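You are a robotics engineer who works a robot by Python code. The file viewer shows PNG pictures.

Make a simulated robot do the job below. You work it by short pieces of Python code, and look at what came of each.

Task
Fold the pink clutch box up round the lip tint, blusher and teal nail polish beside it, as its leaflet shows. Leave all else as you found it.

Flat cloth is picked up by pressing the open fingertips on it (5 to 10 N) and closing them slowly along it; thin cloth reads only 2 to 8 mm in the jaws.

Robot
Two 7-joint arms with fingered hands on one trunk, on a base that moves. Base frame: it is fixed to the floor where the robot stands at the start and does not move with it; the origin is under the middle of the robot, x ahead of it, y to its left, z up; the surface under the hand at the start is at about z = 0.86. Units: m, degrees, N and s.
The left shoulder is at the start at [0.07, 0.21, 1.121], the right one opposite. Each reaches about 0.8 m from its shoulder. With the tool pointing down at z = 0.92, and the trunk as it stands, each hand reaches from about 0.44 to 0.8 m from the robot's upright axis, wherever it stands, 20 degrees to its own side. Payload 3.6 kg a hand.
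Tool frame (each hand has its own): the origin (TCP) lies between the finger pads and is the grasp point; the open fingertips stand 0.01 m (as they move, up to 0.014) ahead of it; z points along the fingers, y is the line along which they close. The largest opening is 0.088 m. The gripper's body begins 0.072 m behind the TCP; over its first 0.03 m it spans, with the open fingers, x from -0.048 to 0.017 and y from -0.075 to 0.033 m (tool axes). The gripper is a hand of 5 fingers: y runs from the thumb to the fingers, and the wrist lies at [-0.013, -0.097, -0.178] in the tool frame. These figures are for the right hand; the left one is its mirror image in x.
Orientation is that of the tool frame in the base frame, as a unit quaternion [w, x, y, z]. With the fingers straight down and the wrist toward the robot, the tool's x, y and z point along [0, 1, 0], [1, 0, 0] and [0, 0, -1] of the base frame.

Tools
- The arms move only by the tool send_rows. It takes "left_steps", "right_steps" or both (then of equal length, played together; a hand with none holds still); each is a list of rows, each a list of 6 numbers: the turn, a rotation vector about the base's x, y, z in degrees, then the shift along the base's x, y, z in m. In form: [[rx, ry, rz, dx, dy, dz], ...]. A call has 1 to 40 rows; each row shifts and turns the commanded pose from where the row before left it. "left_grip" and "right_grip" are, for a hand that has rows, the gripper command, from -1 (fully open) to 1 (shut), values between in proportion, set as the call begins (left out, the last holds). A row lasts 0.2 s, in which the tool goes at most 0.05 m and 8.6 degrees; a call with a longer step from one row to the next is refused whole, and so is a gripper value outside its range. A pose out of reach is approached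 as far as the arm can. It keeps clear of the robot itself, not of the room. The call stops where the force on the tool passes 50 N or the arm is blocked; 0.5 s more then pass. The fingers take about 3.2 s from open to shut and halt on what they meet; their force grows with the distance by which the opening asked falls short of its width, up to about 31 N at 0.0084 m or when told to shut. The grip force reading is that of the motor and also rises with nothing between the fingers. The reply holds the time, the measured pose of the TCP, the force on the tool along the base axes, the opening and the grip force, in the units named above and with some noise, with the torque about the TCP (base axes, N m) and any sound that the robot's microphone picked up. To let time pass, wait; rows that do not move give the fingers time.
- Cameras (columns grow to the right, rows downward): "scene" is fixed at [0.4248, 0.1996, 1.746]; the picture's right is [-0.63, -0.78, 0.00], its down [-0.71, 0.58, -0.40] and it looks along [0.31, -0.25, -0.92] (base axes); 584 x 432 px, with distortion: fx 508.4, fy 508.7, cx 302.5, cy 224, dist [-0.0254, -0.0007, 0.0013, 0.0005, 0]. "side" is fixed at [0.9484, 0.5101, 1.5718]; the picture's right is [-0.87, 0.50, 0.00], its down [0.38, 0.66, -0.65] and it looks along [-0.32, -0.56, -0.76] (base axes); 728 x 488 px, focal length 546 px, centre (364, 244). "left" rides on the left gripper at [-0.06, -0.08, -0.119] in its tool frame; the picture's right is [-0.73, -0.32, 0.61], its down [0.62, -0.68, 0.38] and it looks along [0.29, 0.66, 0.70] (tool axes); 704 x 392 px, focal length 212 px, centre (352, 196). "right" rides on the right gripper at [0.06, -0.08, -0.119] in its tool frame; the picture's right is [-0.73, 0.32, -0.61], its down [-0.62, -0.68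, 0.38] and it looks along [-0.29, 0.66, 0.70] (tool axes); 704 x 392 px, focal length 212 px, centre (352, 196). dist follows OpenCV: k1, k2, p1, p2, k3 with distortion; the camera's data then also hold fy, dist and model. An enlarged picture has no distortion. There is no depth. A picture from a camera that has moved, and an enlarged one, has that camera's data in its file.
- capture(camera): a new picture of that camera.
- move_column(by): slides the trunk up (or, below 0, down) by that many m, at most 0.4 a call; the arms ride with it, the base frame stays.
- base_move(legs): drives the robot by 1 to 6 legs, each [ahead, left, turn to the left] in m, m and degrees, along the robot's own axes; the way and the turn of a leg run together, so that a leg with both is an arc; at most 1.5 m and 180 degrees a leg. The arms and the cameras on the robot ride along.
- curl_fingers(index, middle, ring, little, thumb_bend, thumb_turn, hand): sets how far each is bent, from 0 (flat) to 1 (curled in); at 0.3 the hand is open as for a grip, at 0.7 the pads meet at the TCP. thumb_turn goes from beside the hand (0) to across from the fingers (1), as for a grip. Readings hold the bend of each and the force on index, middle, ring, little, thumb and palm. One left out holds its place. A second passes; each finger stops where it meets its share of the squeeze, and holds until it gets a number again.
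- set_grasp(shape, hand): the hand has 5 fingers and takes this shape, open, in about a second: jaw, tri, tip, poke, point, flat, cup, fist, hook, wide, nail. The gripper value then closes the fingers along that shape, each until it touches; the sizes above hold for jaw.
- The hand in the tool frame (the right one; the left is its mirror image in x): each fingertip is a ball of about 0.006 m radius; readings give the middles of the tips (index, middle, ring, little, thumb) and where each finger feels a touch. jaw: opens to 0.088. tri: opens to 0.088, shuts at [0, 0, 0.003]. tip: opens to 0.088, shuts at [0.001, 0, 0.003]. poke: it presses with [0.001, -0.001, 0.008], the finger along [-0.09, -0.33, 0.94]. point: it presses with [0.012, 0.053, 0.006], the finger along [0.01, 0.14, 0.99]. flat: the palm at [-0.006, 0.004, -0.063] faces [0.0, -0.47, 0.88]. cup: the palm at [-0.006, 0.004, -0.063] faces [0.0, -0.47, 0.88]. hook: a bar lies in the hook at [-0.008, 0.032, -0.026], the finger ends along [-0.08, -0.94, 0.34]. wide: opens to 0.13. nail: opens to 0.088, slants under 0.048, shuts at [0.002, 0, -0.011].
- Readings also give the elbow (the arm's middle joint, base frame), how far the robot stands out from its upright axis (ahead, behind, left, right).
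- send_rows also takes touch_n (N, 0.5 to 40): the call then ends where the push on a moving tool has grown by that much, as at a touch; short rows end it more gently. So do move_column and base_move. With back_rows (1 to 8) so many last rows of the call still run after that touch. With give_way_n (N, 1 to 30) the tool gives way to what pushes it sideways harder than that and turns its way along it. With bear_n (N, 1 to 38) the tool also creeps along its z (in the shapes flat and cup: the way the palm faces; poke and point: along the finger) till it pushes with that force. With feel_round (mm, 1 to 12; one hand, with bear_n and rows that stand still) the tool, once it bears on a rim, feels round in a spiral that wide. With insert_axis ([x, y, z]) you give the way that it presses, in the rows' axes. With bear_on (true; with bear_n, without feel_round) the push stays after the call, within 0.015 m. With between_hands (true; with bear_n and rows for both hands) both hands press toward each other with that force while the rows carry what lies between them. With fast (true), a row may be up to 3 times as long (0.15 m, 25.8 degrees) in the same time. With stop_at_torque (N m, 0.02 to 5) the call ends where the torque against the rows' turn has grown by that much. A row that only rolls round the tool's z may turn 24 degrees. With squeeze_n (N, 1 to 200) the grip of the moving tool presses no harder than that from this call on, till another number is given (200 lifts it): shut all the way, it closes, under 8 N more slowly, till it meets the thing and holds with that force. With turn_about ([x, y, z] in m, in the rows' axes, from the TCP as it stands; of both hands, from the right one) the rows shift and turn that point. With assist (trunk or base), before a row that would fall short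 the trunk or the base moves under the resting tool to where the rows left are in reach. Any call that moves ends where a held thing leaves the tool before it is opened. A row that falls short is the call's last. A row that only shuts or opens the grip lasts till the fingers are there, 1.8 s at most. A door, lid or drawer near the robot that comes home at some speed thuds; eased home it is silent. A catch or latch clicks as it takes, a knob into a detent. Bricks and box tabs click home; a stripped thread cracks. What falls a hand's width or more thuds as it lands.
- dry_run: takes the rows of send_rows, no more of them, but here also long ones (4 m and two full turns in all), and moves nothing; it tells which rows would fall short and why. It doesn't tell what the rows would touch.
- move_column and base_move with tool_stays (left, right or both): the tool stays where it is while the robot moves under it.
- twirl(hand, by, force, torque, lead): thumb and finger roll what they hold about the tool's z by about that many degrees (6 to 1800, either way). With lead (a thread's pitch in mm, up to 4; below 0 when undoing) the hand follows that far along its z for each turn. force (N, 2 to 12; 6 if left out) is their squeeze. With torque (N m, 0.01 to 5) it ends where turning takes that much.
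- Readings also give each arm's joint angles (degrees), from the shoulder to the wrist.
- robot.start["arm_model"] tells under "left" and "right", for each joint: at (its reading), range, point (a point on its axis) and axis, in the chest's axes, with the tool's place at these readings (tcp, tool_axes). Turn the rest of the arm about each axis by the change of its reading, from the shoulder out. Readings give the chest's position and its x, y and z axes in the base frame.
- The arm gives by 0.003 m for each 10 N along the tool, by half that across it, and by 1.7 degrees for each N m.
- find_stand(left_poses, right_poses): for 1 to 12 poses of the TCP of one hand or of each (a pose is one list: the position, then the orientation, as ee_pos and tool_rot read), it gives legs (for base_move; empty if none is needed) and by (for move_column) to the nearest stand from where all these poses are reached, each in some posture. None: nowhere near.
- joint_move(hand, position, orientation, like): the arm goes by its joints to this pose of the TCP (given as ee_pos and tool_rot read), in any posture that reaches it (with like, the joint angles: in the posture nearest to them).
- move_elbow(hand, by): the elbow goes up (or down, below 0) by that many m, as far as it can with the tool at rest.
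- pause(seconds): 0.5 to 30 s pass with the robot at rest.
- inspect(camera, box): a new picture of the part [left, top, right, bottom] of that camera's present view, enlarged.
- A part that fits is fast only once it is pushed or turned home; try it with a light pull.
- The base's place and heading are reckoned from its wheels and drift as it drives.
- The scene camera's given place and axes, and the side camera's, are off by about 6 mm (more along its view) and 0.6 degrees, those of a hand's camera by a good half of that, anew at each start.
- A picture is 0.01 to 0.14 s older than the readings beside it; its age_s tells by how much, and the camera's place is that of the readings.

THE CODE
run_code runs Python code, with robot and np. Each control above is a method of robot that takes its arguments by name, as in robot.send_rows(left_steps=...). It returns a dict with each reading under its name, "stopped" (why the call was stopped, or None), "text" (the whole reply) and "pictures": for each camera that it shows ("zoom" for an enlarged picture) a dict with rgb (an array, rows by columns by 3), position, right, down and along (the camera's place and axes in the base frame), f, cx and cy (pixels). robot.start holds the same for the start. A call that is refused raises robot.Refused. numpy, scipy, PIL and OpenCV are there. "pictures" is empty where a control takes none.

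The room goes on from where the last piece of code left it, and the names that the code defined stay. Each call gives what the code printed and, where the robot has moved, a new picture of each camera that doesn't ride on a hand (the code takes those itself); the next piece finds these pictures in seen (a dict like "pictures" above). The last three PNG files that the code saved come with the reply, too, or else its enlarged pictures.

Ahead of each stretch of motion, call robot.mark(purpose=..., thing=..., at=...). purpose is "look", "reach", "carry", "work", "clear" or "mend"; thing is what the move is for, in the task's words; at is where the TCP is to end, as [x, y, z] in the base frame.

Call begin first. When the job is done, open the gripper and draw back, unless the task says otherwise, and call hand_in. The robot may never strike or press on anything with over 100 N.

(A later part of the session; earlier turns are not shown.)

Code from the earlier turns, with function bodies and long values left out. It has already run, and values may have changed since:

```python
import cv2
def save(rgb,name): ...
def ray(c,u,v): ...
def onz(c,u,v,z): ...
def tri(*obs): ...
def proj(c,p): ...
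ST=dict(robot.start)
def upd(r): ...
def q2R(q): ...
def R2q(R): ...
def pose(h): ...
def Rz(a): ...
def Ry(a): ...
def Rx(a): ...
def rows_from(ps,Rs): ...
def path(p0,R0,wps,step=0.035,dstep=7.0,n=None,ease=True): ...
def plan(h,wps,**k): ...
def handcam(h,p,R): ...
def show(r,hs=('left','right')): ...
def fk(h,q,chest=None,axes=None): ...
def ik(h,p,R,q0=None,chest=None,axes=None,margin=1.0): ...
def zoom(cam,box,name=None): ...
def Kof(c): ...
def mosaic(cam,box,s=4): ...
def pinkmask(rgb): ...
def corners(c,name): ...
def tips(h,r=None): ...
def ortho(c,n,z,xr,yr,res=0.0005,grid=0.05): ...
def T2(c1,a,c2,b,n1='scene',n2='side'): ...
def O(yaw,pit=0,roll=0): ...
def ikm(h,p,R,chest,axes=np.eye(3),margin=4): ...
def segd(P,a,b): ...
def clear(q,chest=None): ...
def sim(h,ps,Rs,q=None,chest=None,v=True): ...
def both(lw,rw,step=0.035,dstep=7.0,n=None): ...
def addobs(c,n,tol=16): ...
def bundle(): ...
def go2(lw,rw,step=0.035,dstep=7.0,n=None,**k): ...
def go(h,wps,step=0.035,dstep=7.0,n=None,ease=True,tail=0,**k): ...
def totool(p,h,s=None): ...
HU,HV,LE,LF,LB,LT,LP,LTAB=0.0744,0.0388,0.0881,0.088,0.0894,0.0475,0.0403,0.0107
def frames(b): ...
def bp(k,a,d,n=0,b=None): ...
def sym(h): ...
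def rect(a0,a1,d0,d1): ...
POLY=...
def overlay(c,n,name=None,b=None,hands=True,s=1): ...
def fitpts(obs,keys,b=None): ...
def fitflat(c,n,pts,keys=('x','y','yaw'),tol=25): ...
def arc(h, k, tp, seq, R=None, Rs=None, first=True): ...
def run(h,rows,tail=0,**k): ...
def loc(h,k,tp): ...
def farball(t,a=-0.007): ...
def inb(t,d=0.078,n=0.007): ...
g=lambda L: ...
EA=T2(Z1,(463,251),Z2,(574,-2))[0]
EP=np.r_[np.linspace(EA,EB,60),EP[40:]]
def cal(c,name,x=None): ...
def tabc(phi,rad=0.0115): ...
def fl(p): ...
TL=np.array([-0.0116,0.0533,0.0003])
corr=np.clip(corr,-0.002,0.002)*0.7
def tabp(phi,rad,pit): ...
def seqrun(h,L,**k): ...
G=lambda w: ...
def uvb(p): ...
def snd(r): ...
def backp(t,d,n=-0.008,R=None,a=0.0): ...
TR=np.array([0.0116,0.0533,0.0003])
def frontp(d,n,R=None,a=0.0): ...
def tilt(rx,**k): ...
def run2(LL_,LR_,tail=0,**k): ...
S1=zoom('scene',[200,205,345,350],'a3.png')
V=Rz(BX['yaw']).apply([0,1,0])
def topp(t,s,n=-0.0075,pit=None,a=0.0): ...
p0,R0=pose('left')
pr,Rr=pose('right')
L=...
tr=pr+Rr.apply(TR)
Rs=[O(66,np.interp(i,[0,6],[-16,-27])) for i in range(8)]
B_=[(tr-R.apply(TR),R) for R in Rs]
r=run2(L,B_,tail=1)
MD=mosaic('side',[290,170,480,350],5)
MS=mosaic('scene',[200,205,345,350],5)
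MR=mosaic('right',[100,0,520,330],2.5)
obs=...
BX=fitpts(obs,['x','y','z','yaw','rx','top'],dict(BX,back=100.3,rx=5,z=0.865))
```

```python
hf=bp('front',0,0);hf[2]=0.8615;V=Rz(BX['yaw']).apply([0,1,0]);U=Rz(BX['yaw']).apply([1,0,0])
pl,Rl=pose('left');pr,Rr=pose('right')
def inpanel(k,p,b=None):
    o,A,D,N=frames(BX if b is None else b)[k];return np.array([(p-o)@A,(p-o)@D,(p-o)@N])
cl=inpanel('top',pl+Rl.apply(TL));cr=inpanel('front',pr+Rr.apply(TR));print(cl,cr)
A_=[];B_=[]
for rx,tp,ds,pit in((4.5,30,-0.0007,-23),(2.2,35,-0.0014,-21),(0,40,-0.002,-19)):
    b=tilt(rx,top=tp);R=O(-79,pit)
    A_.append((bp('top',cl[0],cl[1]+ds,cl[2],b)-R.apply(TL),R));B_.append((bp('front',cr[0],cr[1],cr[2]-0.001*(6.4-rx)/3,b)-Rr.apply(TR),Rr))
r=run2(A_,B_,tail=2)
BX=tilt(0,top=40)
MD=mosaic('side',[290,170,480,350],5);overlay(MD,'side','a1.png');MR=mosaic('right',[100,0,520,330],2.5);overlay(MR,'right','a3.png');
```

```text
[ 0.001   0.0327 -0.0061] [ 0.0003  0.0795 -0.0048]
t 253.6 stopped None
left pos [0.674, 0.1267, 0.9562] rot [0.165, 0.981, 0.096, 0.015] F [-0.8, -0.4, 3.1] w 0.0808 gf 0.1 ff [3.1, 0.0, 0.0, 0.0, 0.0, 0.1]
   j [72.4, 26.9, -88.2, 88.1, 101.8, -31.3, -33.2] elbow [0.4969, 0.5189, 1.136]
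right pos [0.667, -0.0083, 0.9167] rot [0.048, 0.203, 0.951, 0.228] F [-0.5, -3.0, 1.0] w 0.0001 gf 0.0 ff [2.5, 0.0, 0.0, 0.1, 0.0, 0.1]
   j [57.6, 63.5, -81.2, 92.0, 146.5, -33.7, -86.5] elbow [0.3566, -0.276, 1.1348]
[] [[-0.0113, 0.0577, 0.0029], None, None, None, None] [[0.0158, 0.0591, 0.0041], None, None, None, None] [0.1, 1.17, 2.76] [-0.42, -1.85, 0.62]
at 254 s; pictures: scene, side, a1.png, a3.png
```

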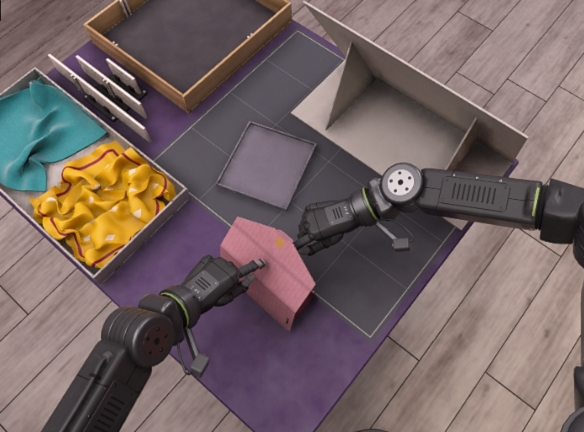

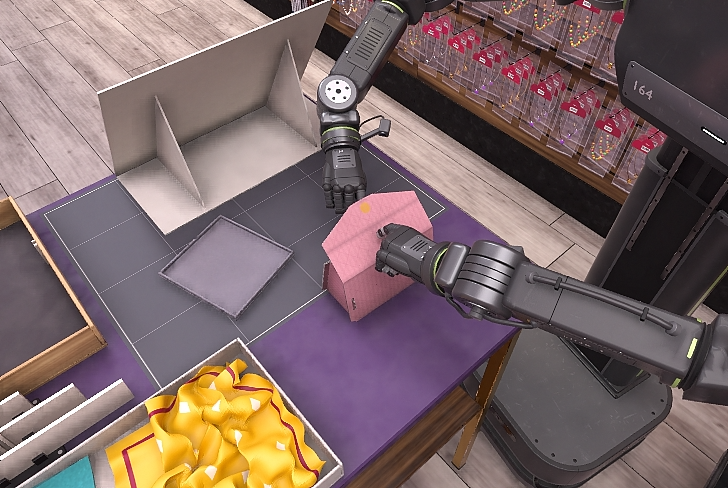

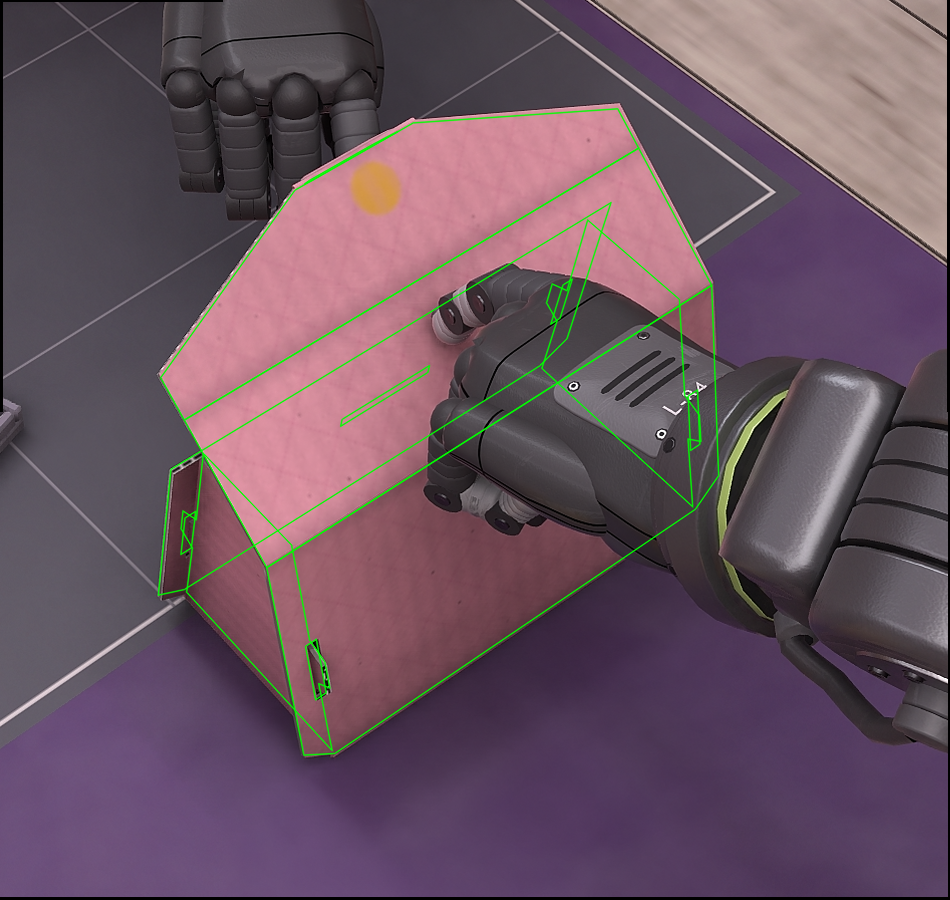

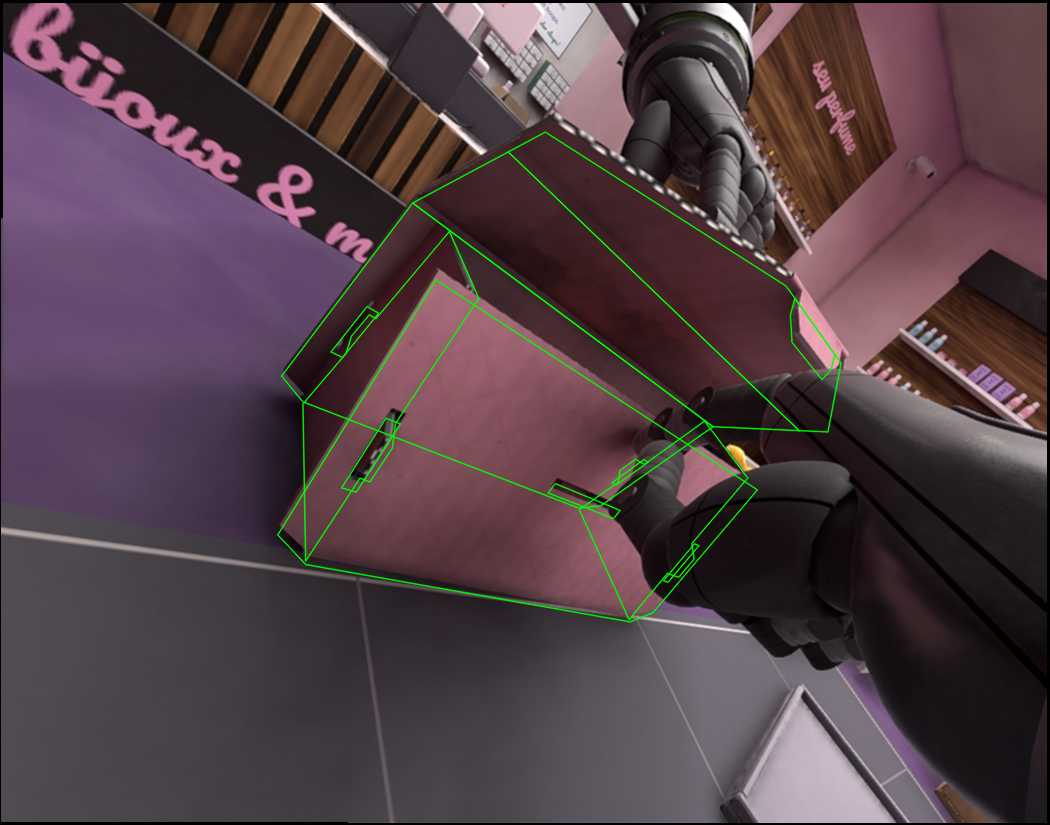

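```python
pr,Rr=pose('right')
for yaw,pit,v,z in((66,-15,-0.082,0.103),(55,-15,-0.082,0.103),(45,-15,-0.082,0.103),(55,-8,-0.082,0.103),(66,-20,-0.068,0.16)):
    R=O(yaw,pit);R1_=O((66+yaw)/2,-25)
    print(yaw,pit,v,z);sim('right',*path(pr,Rr,[(bp('base',0,-0.06,0.085)-R1_.apply(TR),R1_),(bp('base',0,v,z)-R.apply(TR),R)],0.015,4))
print(clear(ST['right_joint angles']))
p,R,J=fk('right',ST['right_joint angles']);print(J,EA,[segd(EP,J[i],J[j]) for i,j in((3,5),(4,5))])
S1=zoom('scene',[380,90,584,260],'a1.png');P1=zoom('side',[230,0,430,135],'a2.png')
```

```text
66 -15 -0.082 0.103
right maxerr 0.0 clear 0.071 q [ 72.  66. -88.  90. 132. -44. -69.] elbow [ 0.359 -0.285  1.174]
55 -15 -0.082 0.103
right maxerr 0.0 clear 0.085 q [ 75.  71. -94. 100. 122. -30. -52.] elbow [ 0.339 -0.296  1.186]
45 -15 -0.082 0.103
right maxerr 0.0 clear 0.098 q [  85.   74. -107.  109.  102.  -19.  -25.] elbow [ 0.329 -0.301  1.202]
55 -8 -0.082 0.103
right maxerr 0.0 clear 0.084 q [ 81.  69. -97. 101. 111. -36. -39.] elbow [ 0.35  -0.292  1.196]
66 -20 -0.068 0.16
right maxerr 0.0 clear 0.073 q [ 74.  69. -85.  95. 134. -44. -66.] elbow [ 0.35  -0.291  1.186]
0.101951087220979
[[ 0.2185  0.0533  1.2209]
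 [ 0.2183 -0.0147  1.2208]
 [ 0.2526 -0.0971  1.1987]
 [ 0.3569 -0.2767  1.1371]
 [ 0.4448 -0.2587  1.0984]
 [ 0.6065 -0.1658  1.032 ]
 [ 0.6267 -0.1207  1.0078]] [ 0.5326 -0.3173  1.1223] [np.float64(0.1144201005037874), np.float64(0.101951087220979)]
at 254 s; pictures: a1.png, a2.png
```

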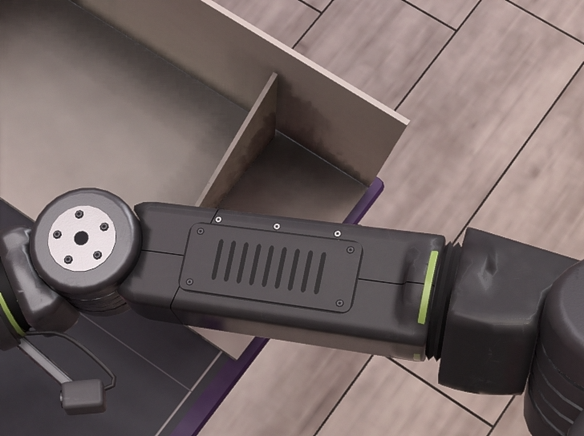

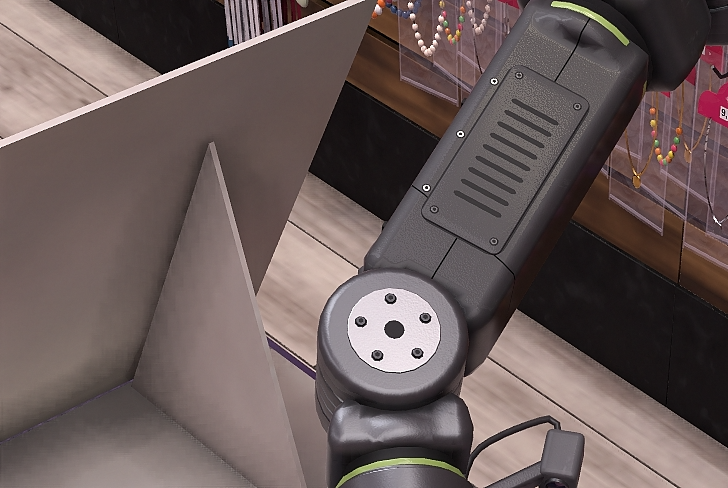

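```python
RR=O(54,-15);pl,Rl=pose('left');pr,Rr=pose('right');cl=inpanel('top',pl+Rl.apply(TL));print(cl)
def rb(v,z,R,u=0.0): return bp('base',u,v,z)-R.apply(TR),R
def lt(tp,ds,pit):
    R=O(-79,pit);return bp('top',0.0,cl[1]+ds,cl[2],dict(BX,top=tp))-R.apply(TL),R
A_=[lt(40,0,-19),lt(40.5,0,-19),lt(42,-0.0002,-18),lt(45,-0.0004,-17),lt(51,-0.0008,-15),lt(58,-0.0012,-12),lt(65,-0.0016,-9),lt(71,-0.002,-7),lt(75,-0.0023,-6),lt(76,-0.0024,-5)]
B_=[rb(-0.037,0.079,O(64,-26)),rb(-0.052,0.083,O(61,-25)),rb(-0.069,0.092,O(57,-22)),rb(-0.080,0.106,O(55,-18)),rb(-0.082,0.118,RR),rb(-0.081,0.126,RR),rb(-0.076,0.129,RR),rb(-0.066,0.123,RR),rb(-0.060,0.112,RR),rb(-0.058,0.106,RR)]
r=run2(A_,B_,tail=1);print('clear',clear(r['right_joint angles']))
BX['top']=75
MD=mosaic('side',[290,170,480,350],5);overlay(MD,'side','a1.png');MS=mosaic('scene',[200,205,345,350],5);overlay(MS,'scene','a2.png');MR=mosaic('right',[100,60,450,340],3);overlay(MR,'right','a3.png');
```

```text
[ 0.0021  0.0299 -0.0062]
t 256.3 stopped None
left pos [0.6734, 0.1219, 0.9509] rot [0.04, 0.995, 0.094, 0.004] F [-0.5, 2.0, -0.1] w 0.0 gf 0.1 ff [0.7, 0.1, 0.1, 0.1, 0.0, 0.1]
   j [80.5, 19.6, -94.6, 83.7, 95.7, -41.3, -21.0] elbow [0.5188, 0.4824, 1.17]
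right pos [0.6586, -0.0328, 0.9546] rot [0.041, 0.306, 0.943, 0.122] F [0.1, 0.5, 0.3] w 0.0001 gf 0.1 ff [0.0, 0.0, 0.1, 0.1, 0.0, 0.0]
   j [78.4, 70.7, -98.0, 105.7, 113.1, -26.0, -40.9] elbow [0.344, -0.2944, 1.1929]
[] [[-0.0159, 0.0562, 0.0047], None, None, None, None] None None None
clear 0.10128711132051818
at 256 s; pictures: scene, side, a1.png, a2.png, a3.png
```

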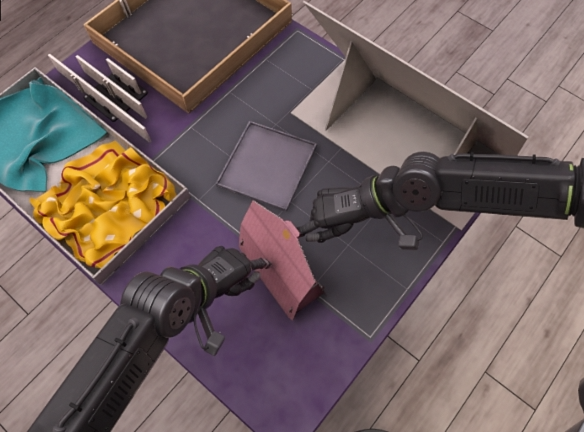

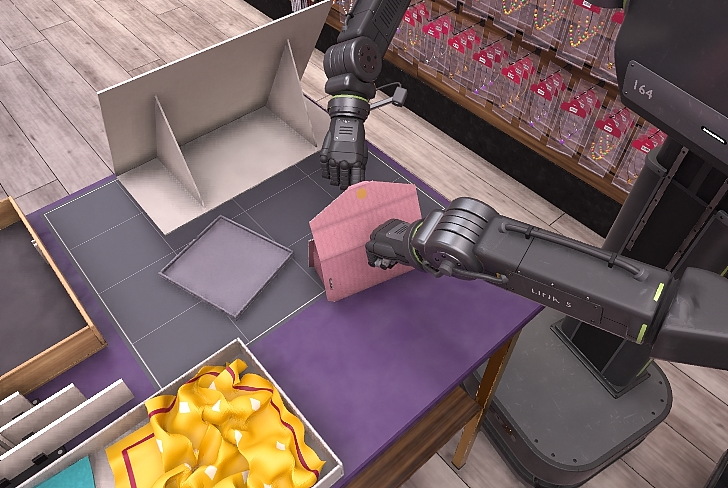

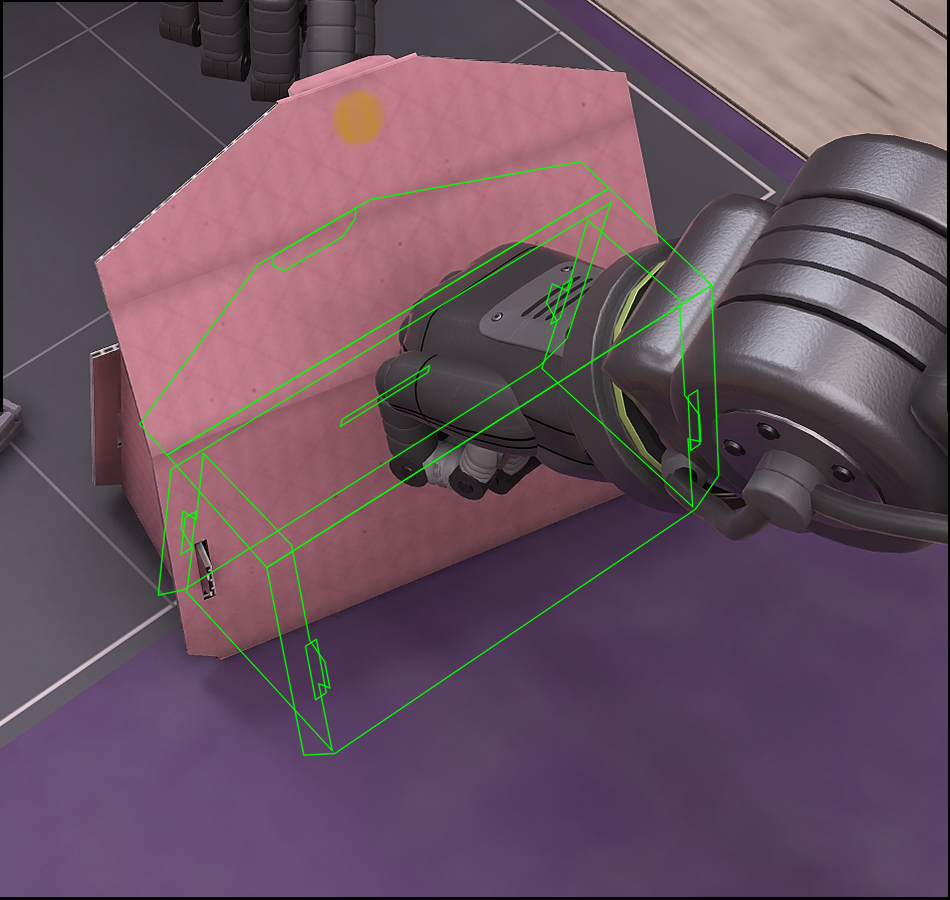

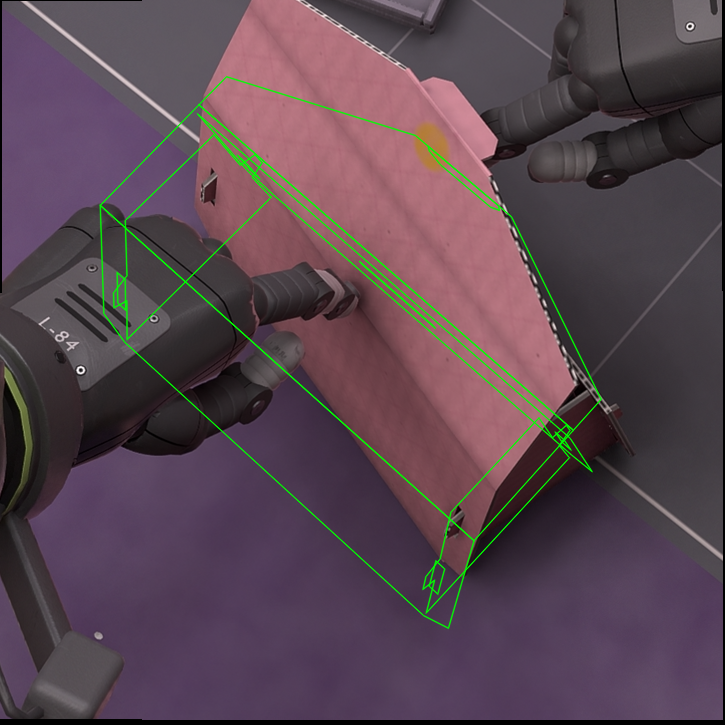

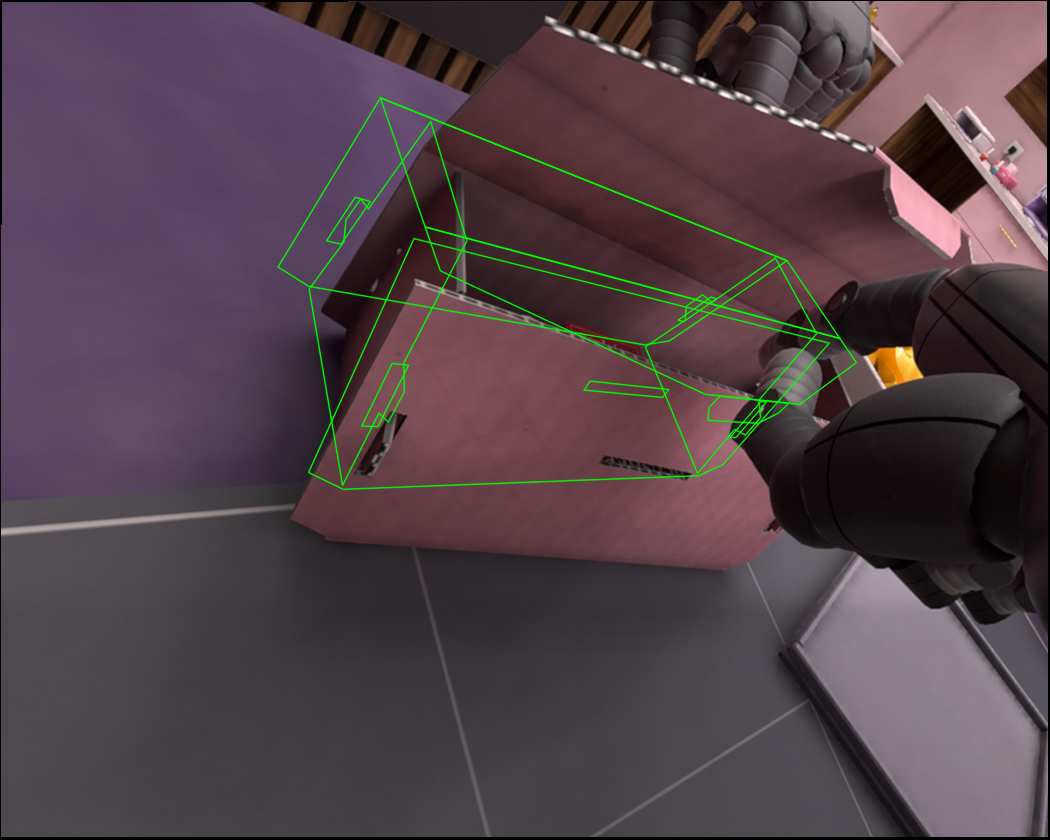

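```python
obs=[(MD,'side',('flap',.085,.0135,-.0015),(97,263)),(MD,'side',('flap',-.085,.0135,-.0015),(626,73)),(MD,'side',('back',.085,.008,-.0015),(189,655)),(MD,'side',('front',.085,LF,0),(92,356)),(MD,'side',('front',.085,.008,0),(96,485)),
(MS,'scene',('flap',-.085,.0135,-.0015),(577,385)),(MS,'scene',('back',-.085,.008,-.0015),(460,576)),(MS,'scene',('front',-.085,LF,0),(620,413)),(MS,'scene',('top',-.085,0,-.001),(496,490)),
(MR,'right',('front',-.085,LF,-.0015),(415,283)),(MR,'right',('flap',-.085,.0135,0),(545,22)),(MR,'right',('back',-.085,.008,0),(321,311)),(MR,'right',('front',-.085,.008,-.0015),(291,518))]
b=fitpts(obs,['x','y','z','yaw','rx','top'],dict(BX,y=0.04,yaw=-1,rx=5,top=18,z=0.865))
overlay(MD,'side','a.png',b);overlay(MS,'scene','b.png',b);overlay(MR,'right','c.png',b)
print(POLY)
```

```text
{'x': 0.6752, 'y': 0.0393, 'z': 0.8639, 'yaw': -2.9262, 'rx': 0.5536, 'top': 19.8168} res [  2.7   0.5  -1.7  -3.3   4.3  -0.5   0.1  -4.   -1.6  -3.7  -3.    0.3
  -2.5   1.4 -10.6  -5.1  -2.7  -0.1   0.8   4.2  -3.    0.6  -2.2  -5.8
  -0.9   5.3]
[('near', [(-0.021, 0.0881), (-0.028, 0.0485), (-0.0351, 0.0455), (-0.0372, 0.0342), (-0.0317, 0.03), (-0.0375, 0), (0.0375, 0), (0.0317, 0.03), (0.0372, 0.0342), (0.0351, 0.0455), (0.028, 0.0485), (0.021, 0.0881)]), ('far', [(-0.021, 0.0881), (-0.028, 0.0485), (-0.0351, 0.0455), (-0.0372, 0.0342), (-0.0317, 0.03), (-0.0375, 0), (0.0375, 0), (0.0317, 0.03), (0.0372, 0.0342), (0.0351, 0.0455), (0.028, 0.0485), (0.021, 0.0881)]), ('front', [(-0.085, 0.088), (-0.085, 0.008), (-0.0744, 0), (0.0744, 0), (0.085, 0.008), (0.085, 0.088)]), ('back', [(-0.085, 0.0894), (-0.085, 0.008), (-0.0744, 0), (0.0744, 0), (0.085, 0.008), (0.085, 0.0894)]), ('top', [(-0.085, 0), (0.085, 0), (0.085, 0.0475), (-0.085, 0.0475)]), ('flap',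 [(-0.0218, 0.0403), (-0.085, 0.0135), (-0.085, 0), (0.085, 0), (0.085, 0.0135), (0.0218, 0.0403)]), ('tab', [(-0.0115, 0.0107), (-0.016, 0.005), (-0.016, 0), (0.016, 0), (0.016, 0.005), (0.0115, 0.0107)]), ('front', [(-0.0175, 0.0478), (0.0175, 0.0478), (0.0175, 0.052), (-0.0175, 0.052)]), ('front', [(-0.0735, 0.0272), (-0.0775, 0.0272), (-0.0775, 0.0508), (-0.0735, 0.0508)]), ('front', [(0.0735, 0.0272), (0.0775, 0.0272), (0.0775, 0.0508), (0.0735, 0.0508)]), ('back', [(-0.0735, 0.0272), (-0.0775, 0.0272), (-0.0775, 0.0508), (-0.0735, 0.0508)]), ('back', [(0.0735, 0.0272), (0.0775, 0.0272), (0.0775, 0.0508), (0.0735, 0.0508)])]
at 256 s; pictures: a.png, b.png, c.png
```

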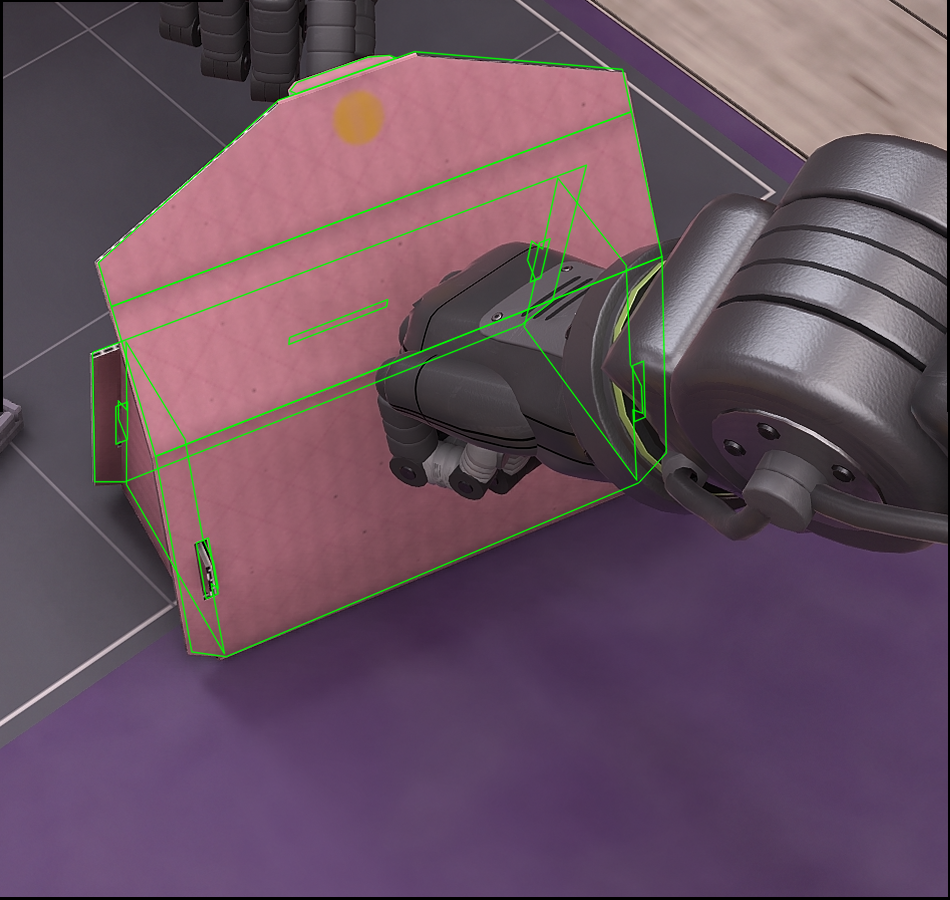

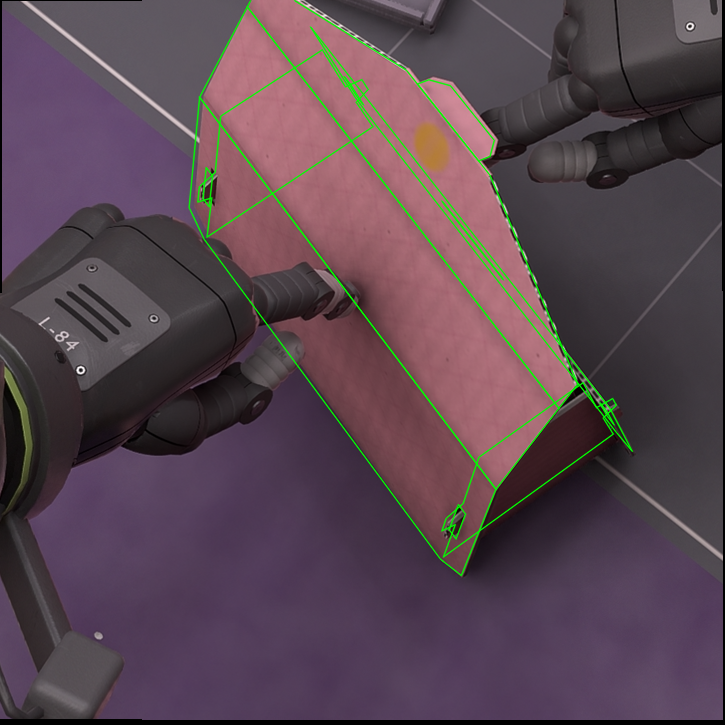

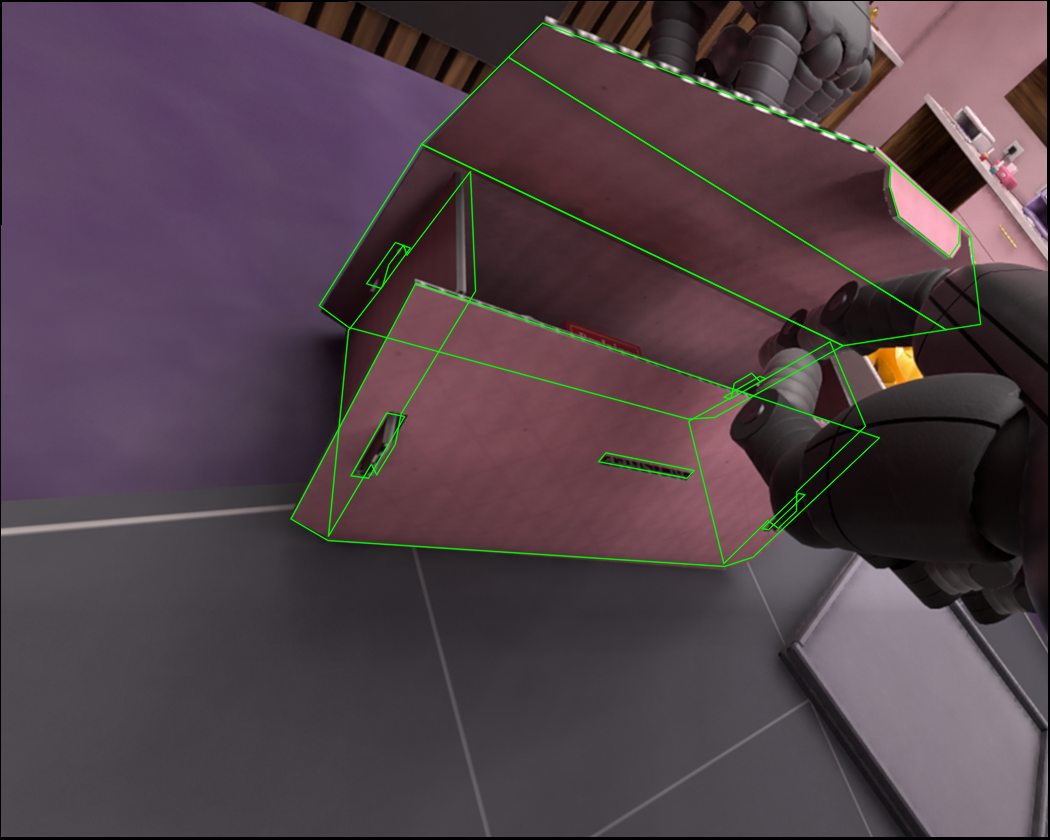

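```python
b2=fitpts(obs,['x','y','yaw','top','flap'],dict(b,z=0.8625,rx=0))
BX.update(b2)
print(uvb(pose('left')[0]+pose('left')[1].apply(TL)),uvb(pose('right')[0]+pose('right')[1].apply(TR)))
print(inpanel('top',pose('left')[0]+pose('left')[1].apply(TL)))
m1=mosaic('left',[250,100,480,280],4);save(m1['rgb'],'a.png')
m2=mosaic('scene',[235,245,295,300],6);save(cv2.resize(m2['rgb'],None,fx=2,fy=2,interpolation=cv2.INTER_CUBIC),'b.png')
m3=mosaic('right',[330,80,450,200],6);overlay(m3,'right','c.png')
for yaw in(35,45,54):
  for pit in(-35,-42,-50):
    R=O(yaw,pit);p,_=frontp(0.061,-0.0075,R,-0.012)
    ps,Rs=path(*pose('right'),[(p,R)]);print(yaw,pit,end=' ');sim('right',ps,Rs)
for yaw in(-80,-87,-93):
  for pit,v,z in((-35,0.03,0.13),(-20,-0.008,0.09),(0,-0.003,0.066),(10,-0.003,0.066)):
    R=O(yaw,pit);p=bp('base',-0.012,v,z)
    ps,Rs=path(*pose('left'),[(p,R)]);print(yaw,pit,end=' ');sim('left',ps,Rs)
print([j['range'] for j in robot.start['arm_model']['left']['joints']] if 'joints' in robot.start['arm_model']['left'] else robot.start['arm_model']['left'])
```

```text
{'x': 0.6753, 'y': 0.0384, 'yaw': -3.22, 'top': 18.8397, 'flap': 3.5001} res [  2.8   3.7  -0.5   1.8   1.8  -0.   -0.4  -2.8  -2.9  -4.7  -6.1   3.1
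  -2.1   1.  -11.6  -3.6  -4.1   1.2  -1.3   6.6  -6.3   3.8  -2.8  -1.1
  -2.4   8.5]
[-0.005   0.0289  0.0924] [ 0.0054 -0.0223  0.1054]
[-0.005   0.0009 -0.0074]
35 -35 right maxerr 0.0 clear 0.101 q [ 49.  74. -91. 112. 101.  17. -34.] elbow [ 0.305 -0.301  1.148]
35 -42 right maxerr 0.0 clear 0.101 q [ -7.  53. -20. 108. 133.  -9. -88.] elbow [ 0.223 -0.254  1.029]
35 -50 right maxerr 0.0 clear 0.101 q [ -10.   42.  -12.  102.  144.  -19. -108.] elbow [ 0.207 -0.215  0.99 ]
45 -35 right maxerr 0.0 clear 0.101 q [ 15.  67. -44. 104. 153. -14. -98.] elbow [ 0.274 -0.289  1.094]
45 -42 right maxerr 0.0 clear 0.101 q [   5.   60.  -32.  100.  160.  -20. -110.] elbow [ 0.258 -0.272  1.058]
45 -50 right maxerr 0.0 clear 0.101 q [   1.   52.  -25.   94.  163.  -29. -119.] elbow [ 0.248 -0.248  1.023]
54 -35 right maxerr 0.0 clear 0.099 q [  30.   68.  -58.   96.  162.  -26. -106.] elbow [ 0.302 -0.288  1.108]
54 -42 right maxerr 0.0 clear 0.099 q [  18.   62.  -44.   92.  163.  -32. -112.] elbow [ 0.288 -0.275  1.073]
54 -50 right maxerr 0.0 clear 0.099 q [  11.   54.  -34.   86.  163.  -40. -117.] elbow [ 0.279 -0.252  1.036]
-80 -35 left maxerr 0.0 clear None q [ 63.  22. -77.  87. 107. -25. -46.] elbow [0.487 0.495 1.093]
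-80 -20 left maxerr 0.0 clear None q [ 72.  12. -90.  78.  96. -28. -26.] elbow [0.514 0.439 1.13 ]
-80 0 left maxerr 0.0 clear None q [ 80.   2. -97.  68.  94. -43. -18.] elbow [0.524 0.387 1.164]
-80 10 left maxerr 0.0 clear None q [ 82.  -5. -99.  60.  95. -53. -17.] elbow [0.522 0.351 1.178]
-87 -35 left maxerr 0.0 clear None q [ 61.  19. -72.  81. 116. -36. -59.] elbow [0.487 0.481 1.084]
-87 -20 left maxerr 0.0 clear None q [ 69.  10. -84.  73. 105. -37. -43.] elbow [0.511 0.429 1.118]
-87 0 left maxerr 0.0 clear None q [ 78.   1. -94.  64.  99. -47. -31.] elbow [0.522 0.38  1.158]
-87 10 left maxerr 0.0 clear None q [ 81.  -6. -97.  57.  99. -55. -28.] elbow [0.52  0.345 1.174]
-93 -35 left maxerr 0.0 clear None q [ 61.  16. -69.  75. 121. -45. -67.] elbow [0.49  0.466 1.084]
-93 -20 left maxerr 0.0 clear None q [ 68.   7. -81.  67. 111. -44. -54.] elbow [0.51  0.416 1.113]
-93 0 left maxerr 0.0 clear None q [ 77.  -1. -92.  60. 103. -51. -41.] elbow [0.52  0.372 1.153]
-93 10 left maxerr 0.0 clear None q [ 81.  -7. -96.  54. 101. -58. -37.] elbow [0.518 0.339 1.17 ]
{'at': [69.83, 67.5, -57.91, 120.11, 61.93, -80.83, 48.9], 'range': [[-66.0, 170.0], [-23.0, 147.0], [-147.0, 147.0], [2.0, 144.0], [-164.0, 164.0], [-81.0, 81.0], [-172.0, 172.0]], 'point': [[0.0671, 0.1422, 0.0003], [0.0671, 0.2101, 0.0004], [0.1002, 0.2951, -0.0117], [0.2041, 0.4841, -0.0331], [0.2837, 0.4333, -0.0082], [0.4052, 0.286, 0.0444], [0.4384, 0.286, 0.0006]], 'axis': [[0.0, -1.0, -0.0002], [0.3424, -0.0001, 0.9395], [-0.3596, -0.9239, 0.1309], [0.1711, -0.2032, -0.9641], [-0.6132, 0.7439, -0.2656], [-0.6, -0.6574, -0.456], [-0.605, -0.0002, 0.7963]], 'slides': [False, False, False, False, False, False, False], 'tcp': [0.5028, 0.2734, -0.1331], 'tool_axes': [[-0.0001, 1.0, 0.0001], [1.0,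 0.0001, 0.0039], [0.0039, 0.0001, -1.0]]}
at 256 s; pictures: a.png, b.png, c.png
```

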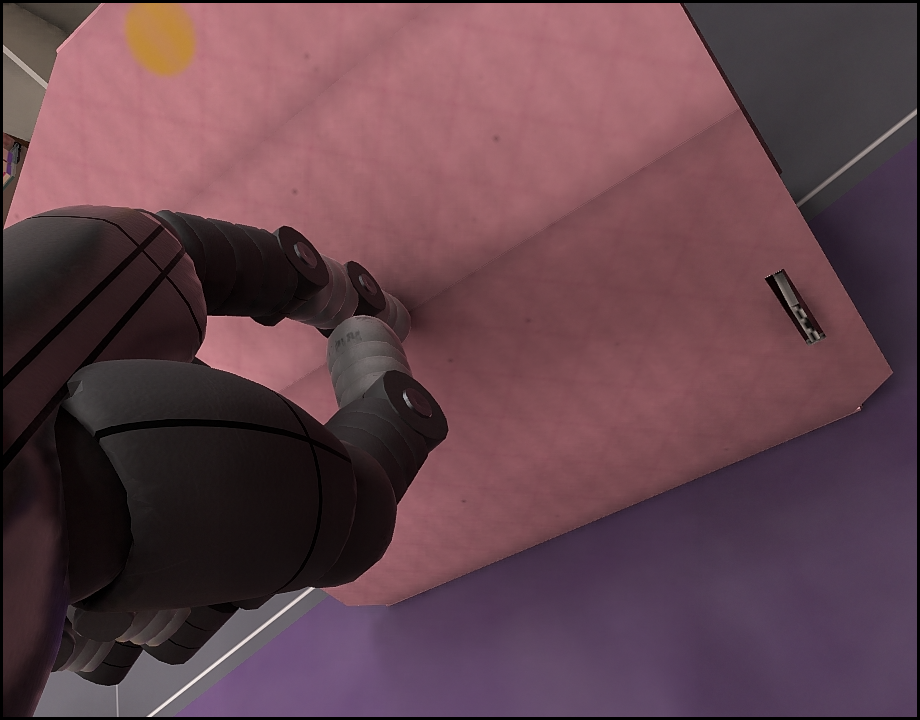

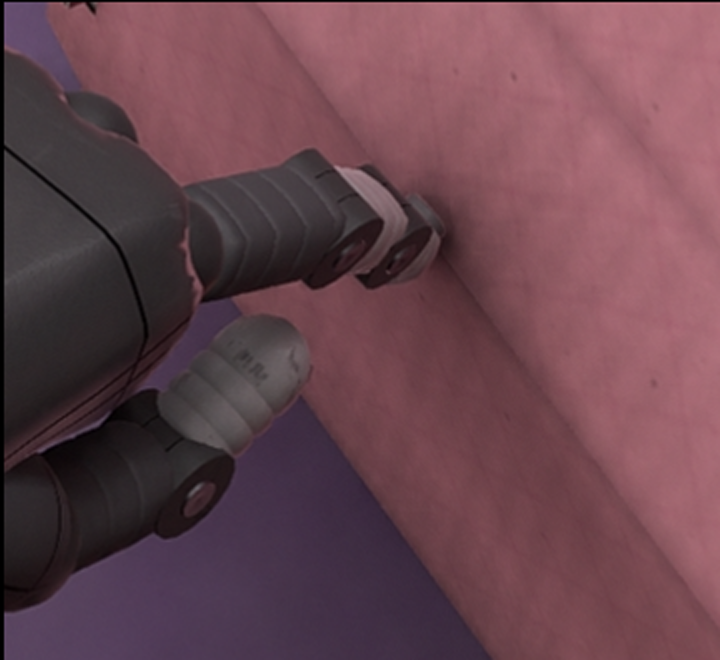

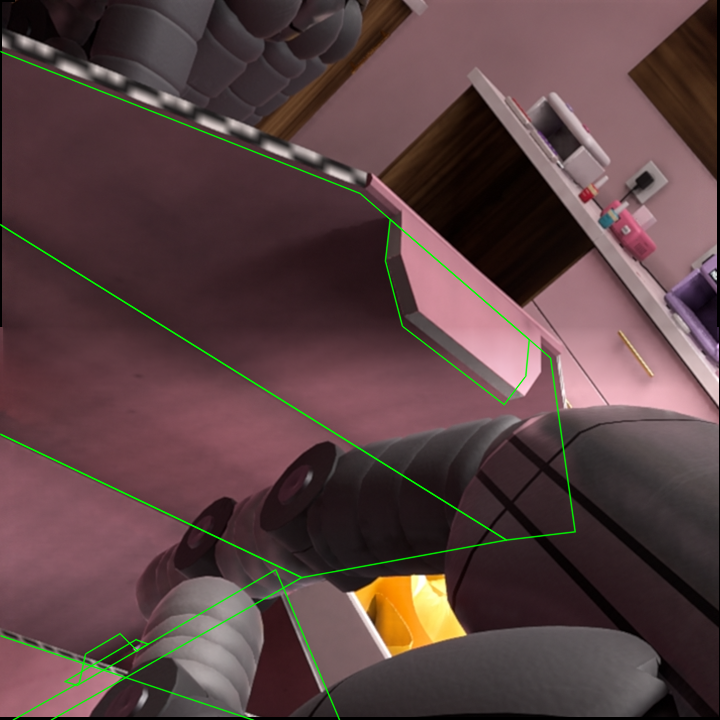

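```python
def rayp(c,n,uv,o,N):
    cc=cal(c,n);d=np.array(cc['along'])+np.array(cc['right'])*(uv[0]-cc['cx'])/cc['f']+np.array(cc['down'])*(uv[1]-cc['cy'])/cc['f']
    return cc['position']+d*((o-cc['position'])@N)/(d@N)
p,R=pose('right')
for uv,x in(((295,485),0.0195),((205,530),0.0185)):
    print(R.inv().apply(rayp(m3,'right',uv,p+R.apply([x,0,0]),R.apply([1,0,0]))-p))
p,R=pose('left')
for uv,x in(((305,256),-0.0195),((368,286),-0.0185)):
    print(R.inv().apply(rayp(m1,'left',uv,p+R.apply([x,0,0]),R.apply([1,0,0]))-p))
for uv,x in(((350/2,254/2),-0.0195),((398/2,262/2),-0.0185)):
    print(R.inv().apply(rayp(m2,'scene',uv,p+R.apply([x,0,0]),R.apply([1,0,0]))-p))
t1=mosaic('side',[340,172,380,198],6);t2=mosaic('scene',[275,212,307,246],6);t3=mosaic('right',[385,104,430,152],6)
overlay(t1,'side','a.png',s=4);overlay(t2,'scene','b.png',s=4);overlay(t3,'right','c.png',s=3)
```

```text
[ 0.0195  0.0321 -0.0421]
[ 0.0185  0.0412 -0.022 ]
[-0.0195  0.0432 -0.0349]
[-0.0185  0.0529 -0.0119]
[-0.0195  0.0446 -0.0406]
[-0.0185  0.051  -0.0162]
at 256 s; pictures: a.png, b.png, c.png
```

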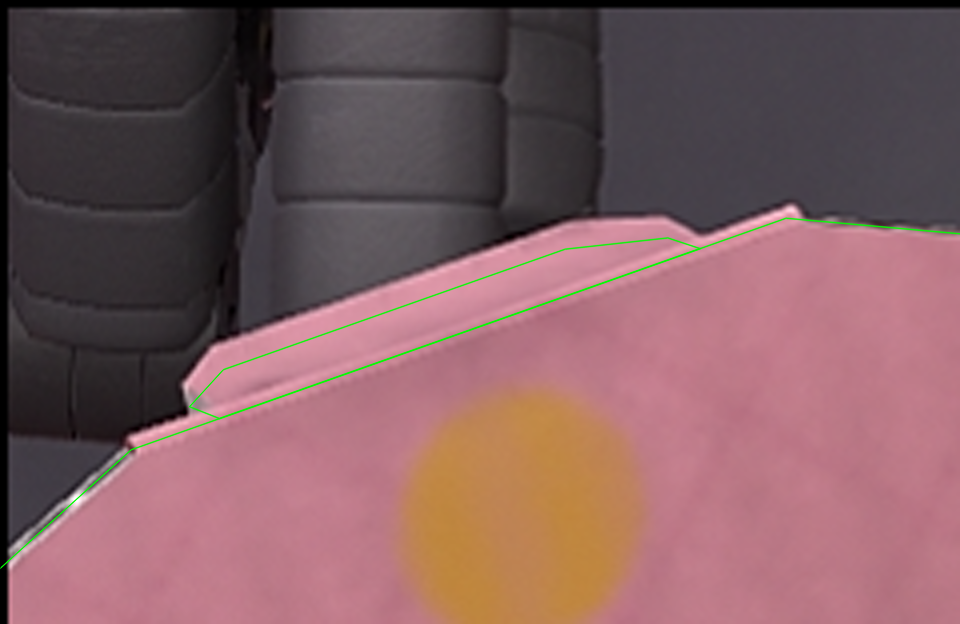

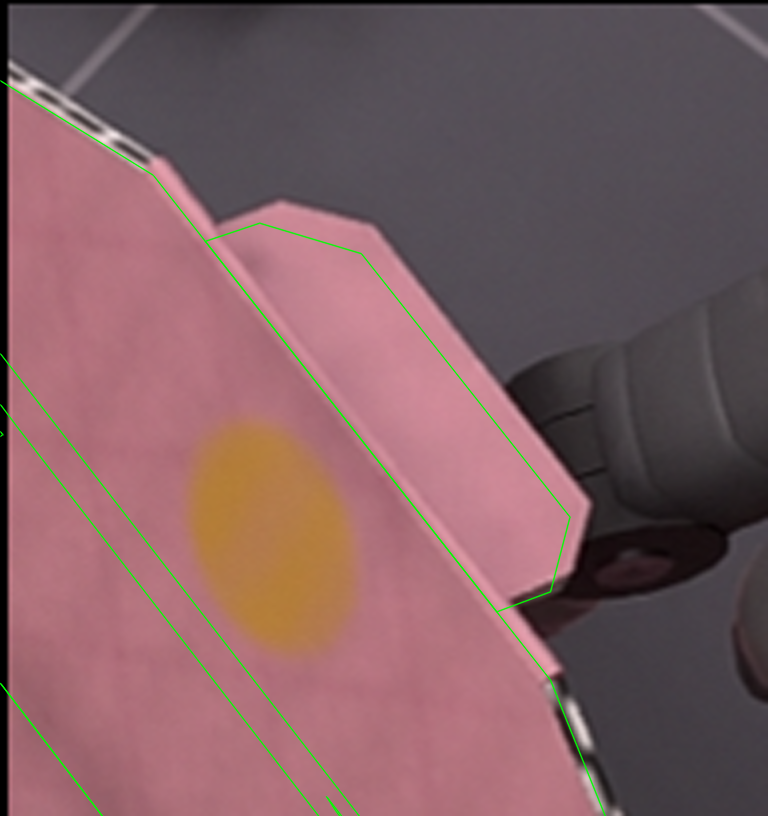

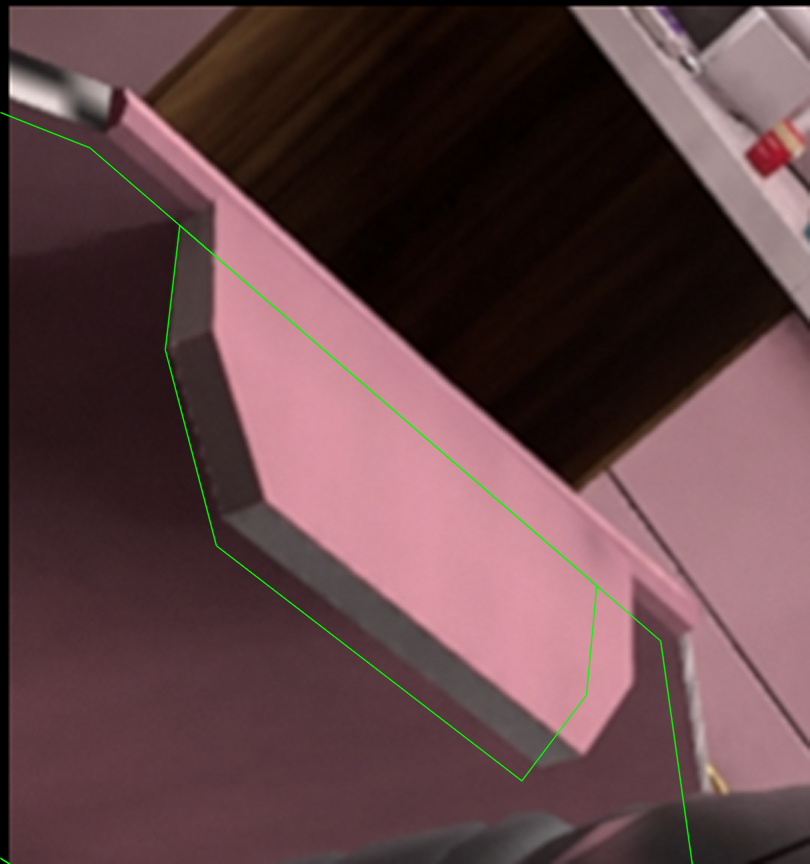

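```python
print(np.array(EP)[::max(1,len(EP)//8)])
for h in('left','right'):
    p,R=pose(h);print(h,R.inv().apply(np.array(ST[h+'_fingertips'])-p) if h+'_fingertips' in ST else tips(h))
cc=cal(t3,'right')
for t in(75,80,85,90):
    a=proj(cc,np.array([bp('tab',-0.016,0,0,dict(BX,tab=t)),bp('tab',-0.016,0.005,0,dict(BX,tab=t)),bp('tab',-0.0115,0.0107,0,dict(BX,tab=t)),bp('tab',0.016,0,0,dict(BX,tab=t)),bp('tab',0.0115,0.0107,0,dict(BX,tab=t))]))*3;print(t,a[1]-a[0],a[2]-a[0],a[4]-a[3],a[3]-a[0])
print('obs',(-1,125),(51,296),(-49,176),(419,375))
c=robot.capture(camera='side')['pictures']['side'];im=cv2.resize(c['rgb'],None,fx=1.5,fy=1.5)
R=O(39,-42);p,_=frontp(0.062,-0.0075,R,-0.012);ps,Rs=path(*pose('right'),[(p,R)]);q=sim('right',ps,Rs);J=fk('right',q)[2]
for P in list(J)+[p,p+R.apply([0.06,-0.08,-0.119])]:
    for Q,col in((P,(0,255,0)),(np.r_[P[:2],0.86],(255,0,0))):
        uv=proj(cal(c,'side'),Q)[0]*1.5;cv2.circle(im,(int(uv[0]),int(uv[1])),4,col,-1)
save(im,'a.png');print(np.round(J,3));print(list(ST.keys()))
```

```text
[[ 0.5326 -0.3173  1.1223]
 [ 0.6443 -0.295   1.1231]
 [ 0.7561 -0.2727  1.1238]
 [ 0.8679 -0.2503  1.1245]
 [ 0.537  -0.3357  1.0896]
 [ 0.553  -0.4184  0.9439]
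 [ 0.6175 -0.3059  1.0029]
 [ 0.8669 -0.2694  1.0463]
 [ 0.8585 -0.2248  0.8728]]
left [[-0.6872 -0.1356  0.9426]
 [-0.678  -0.0791  0.996 ]
 [-0.6657 -0.0754  1.0008]
 [-0.6564 -0.0727  1.0039]
 [-0.6946 -0.1126  0.9666]]
right [[ 0.5763 -0.5439  0.8424]
 [ 0.5584 -0.6138  0.8742]
 [ 0.5669 -0.6236  0.8759]
 [ 0.5754 -0.6294  0.8778]
 [ 0.5579 -0.5685  0.8587]]
75 [ 16.1549 110.6396] [102.4158 293.7847] [-12.0869 174.058 ] [417.018  360.3439]
80 [  5.9089 116.1401] [ 80.3358 304.6437] [-33.1189 182.8842] [417.018  360.3439]
85 [ -4.3397 120.7264] [ 58.3418 313.4914] [-54.1282 189.8808] [417.018  360.3439]
90 [-14.5111 124.3684] [ 36.6086 320.2839] [-74.9476 195.0142] [417.018  360.3439]
obs (-1, 125) (51, 296) (-49, 176) (419, 375)
right maxerr 0.0 clear 0.101 q [  -3.   56.  -23.  105.  146.  -13. -100.] elbow [ 0.236 -0.262  1.04 ]
[[ 0.221  0.054  1.223]
 [ 0.22  -0.014  1.223]
 [ 0.217 -0.091  1.171]
 [ 0.236 -0.262  1.04 ]
 [ 0.324 -0.244  1.001]
 [ 0.497 -0.16   0.957]
 [ 0.539 -0.126  0.946]]
['stopped', 'text', 'time', 'left_ee_pos', 'left_tool_rot', 'left_wrist_force', 'left_ft_torque', 'left_width', 'left_grasp_force', 'left_shape', 'left_bend', 'left_finger forces', 'left_fingertips', 'left_joint angles', 'left_elbow', 'right_ee_pos', 'right_tool_rot', 'right_wrist_force', 'right_ft_torque', 'right_width', 'right_grasp_force', 'right_shape', 'right_bend', 'right_finger forces', 'right_fingertips', 'right_joint angles', 'right_elbow', 'trunk travel left (down, up)', 'robot x, y, heading', 'stands out', 'chest position', 'chest axes', 'pictures', 'arm_model', "right joints allow a turn about the tool's z of", "left joints allow a turn about the tool's z of", 'left_mean force', 'left_still pressing with', 'left_touch', 'right_mean force', 'right_touch', 'right_still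 pressing with', 'stopped in row 5 (right hand)', 'stopped in row 6 (right hand)', 'heard']
at 256 s; pictures: a.png
```

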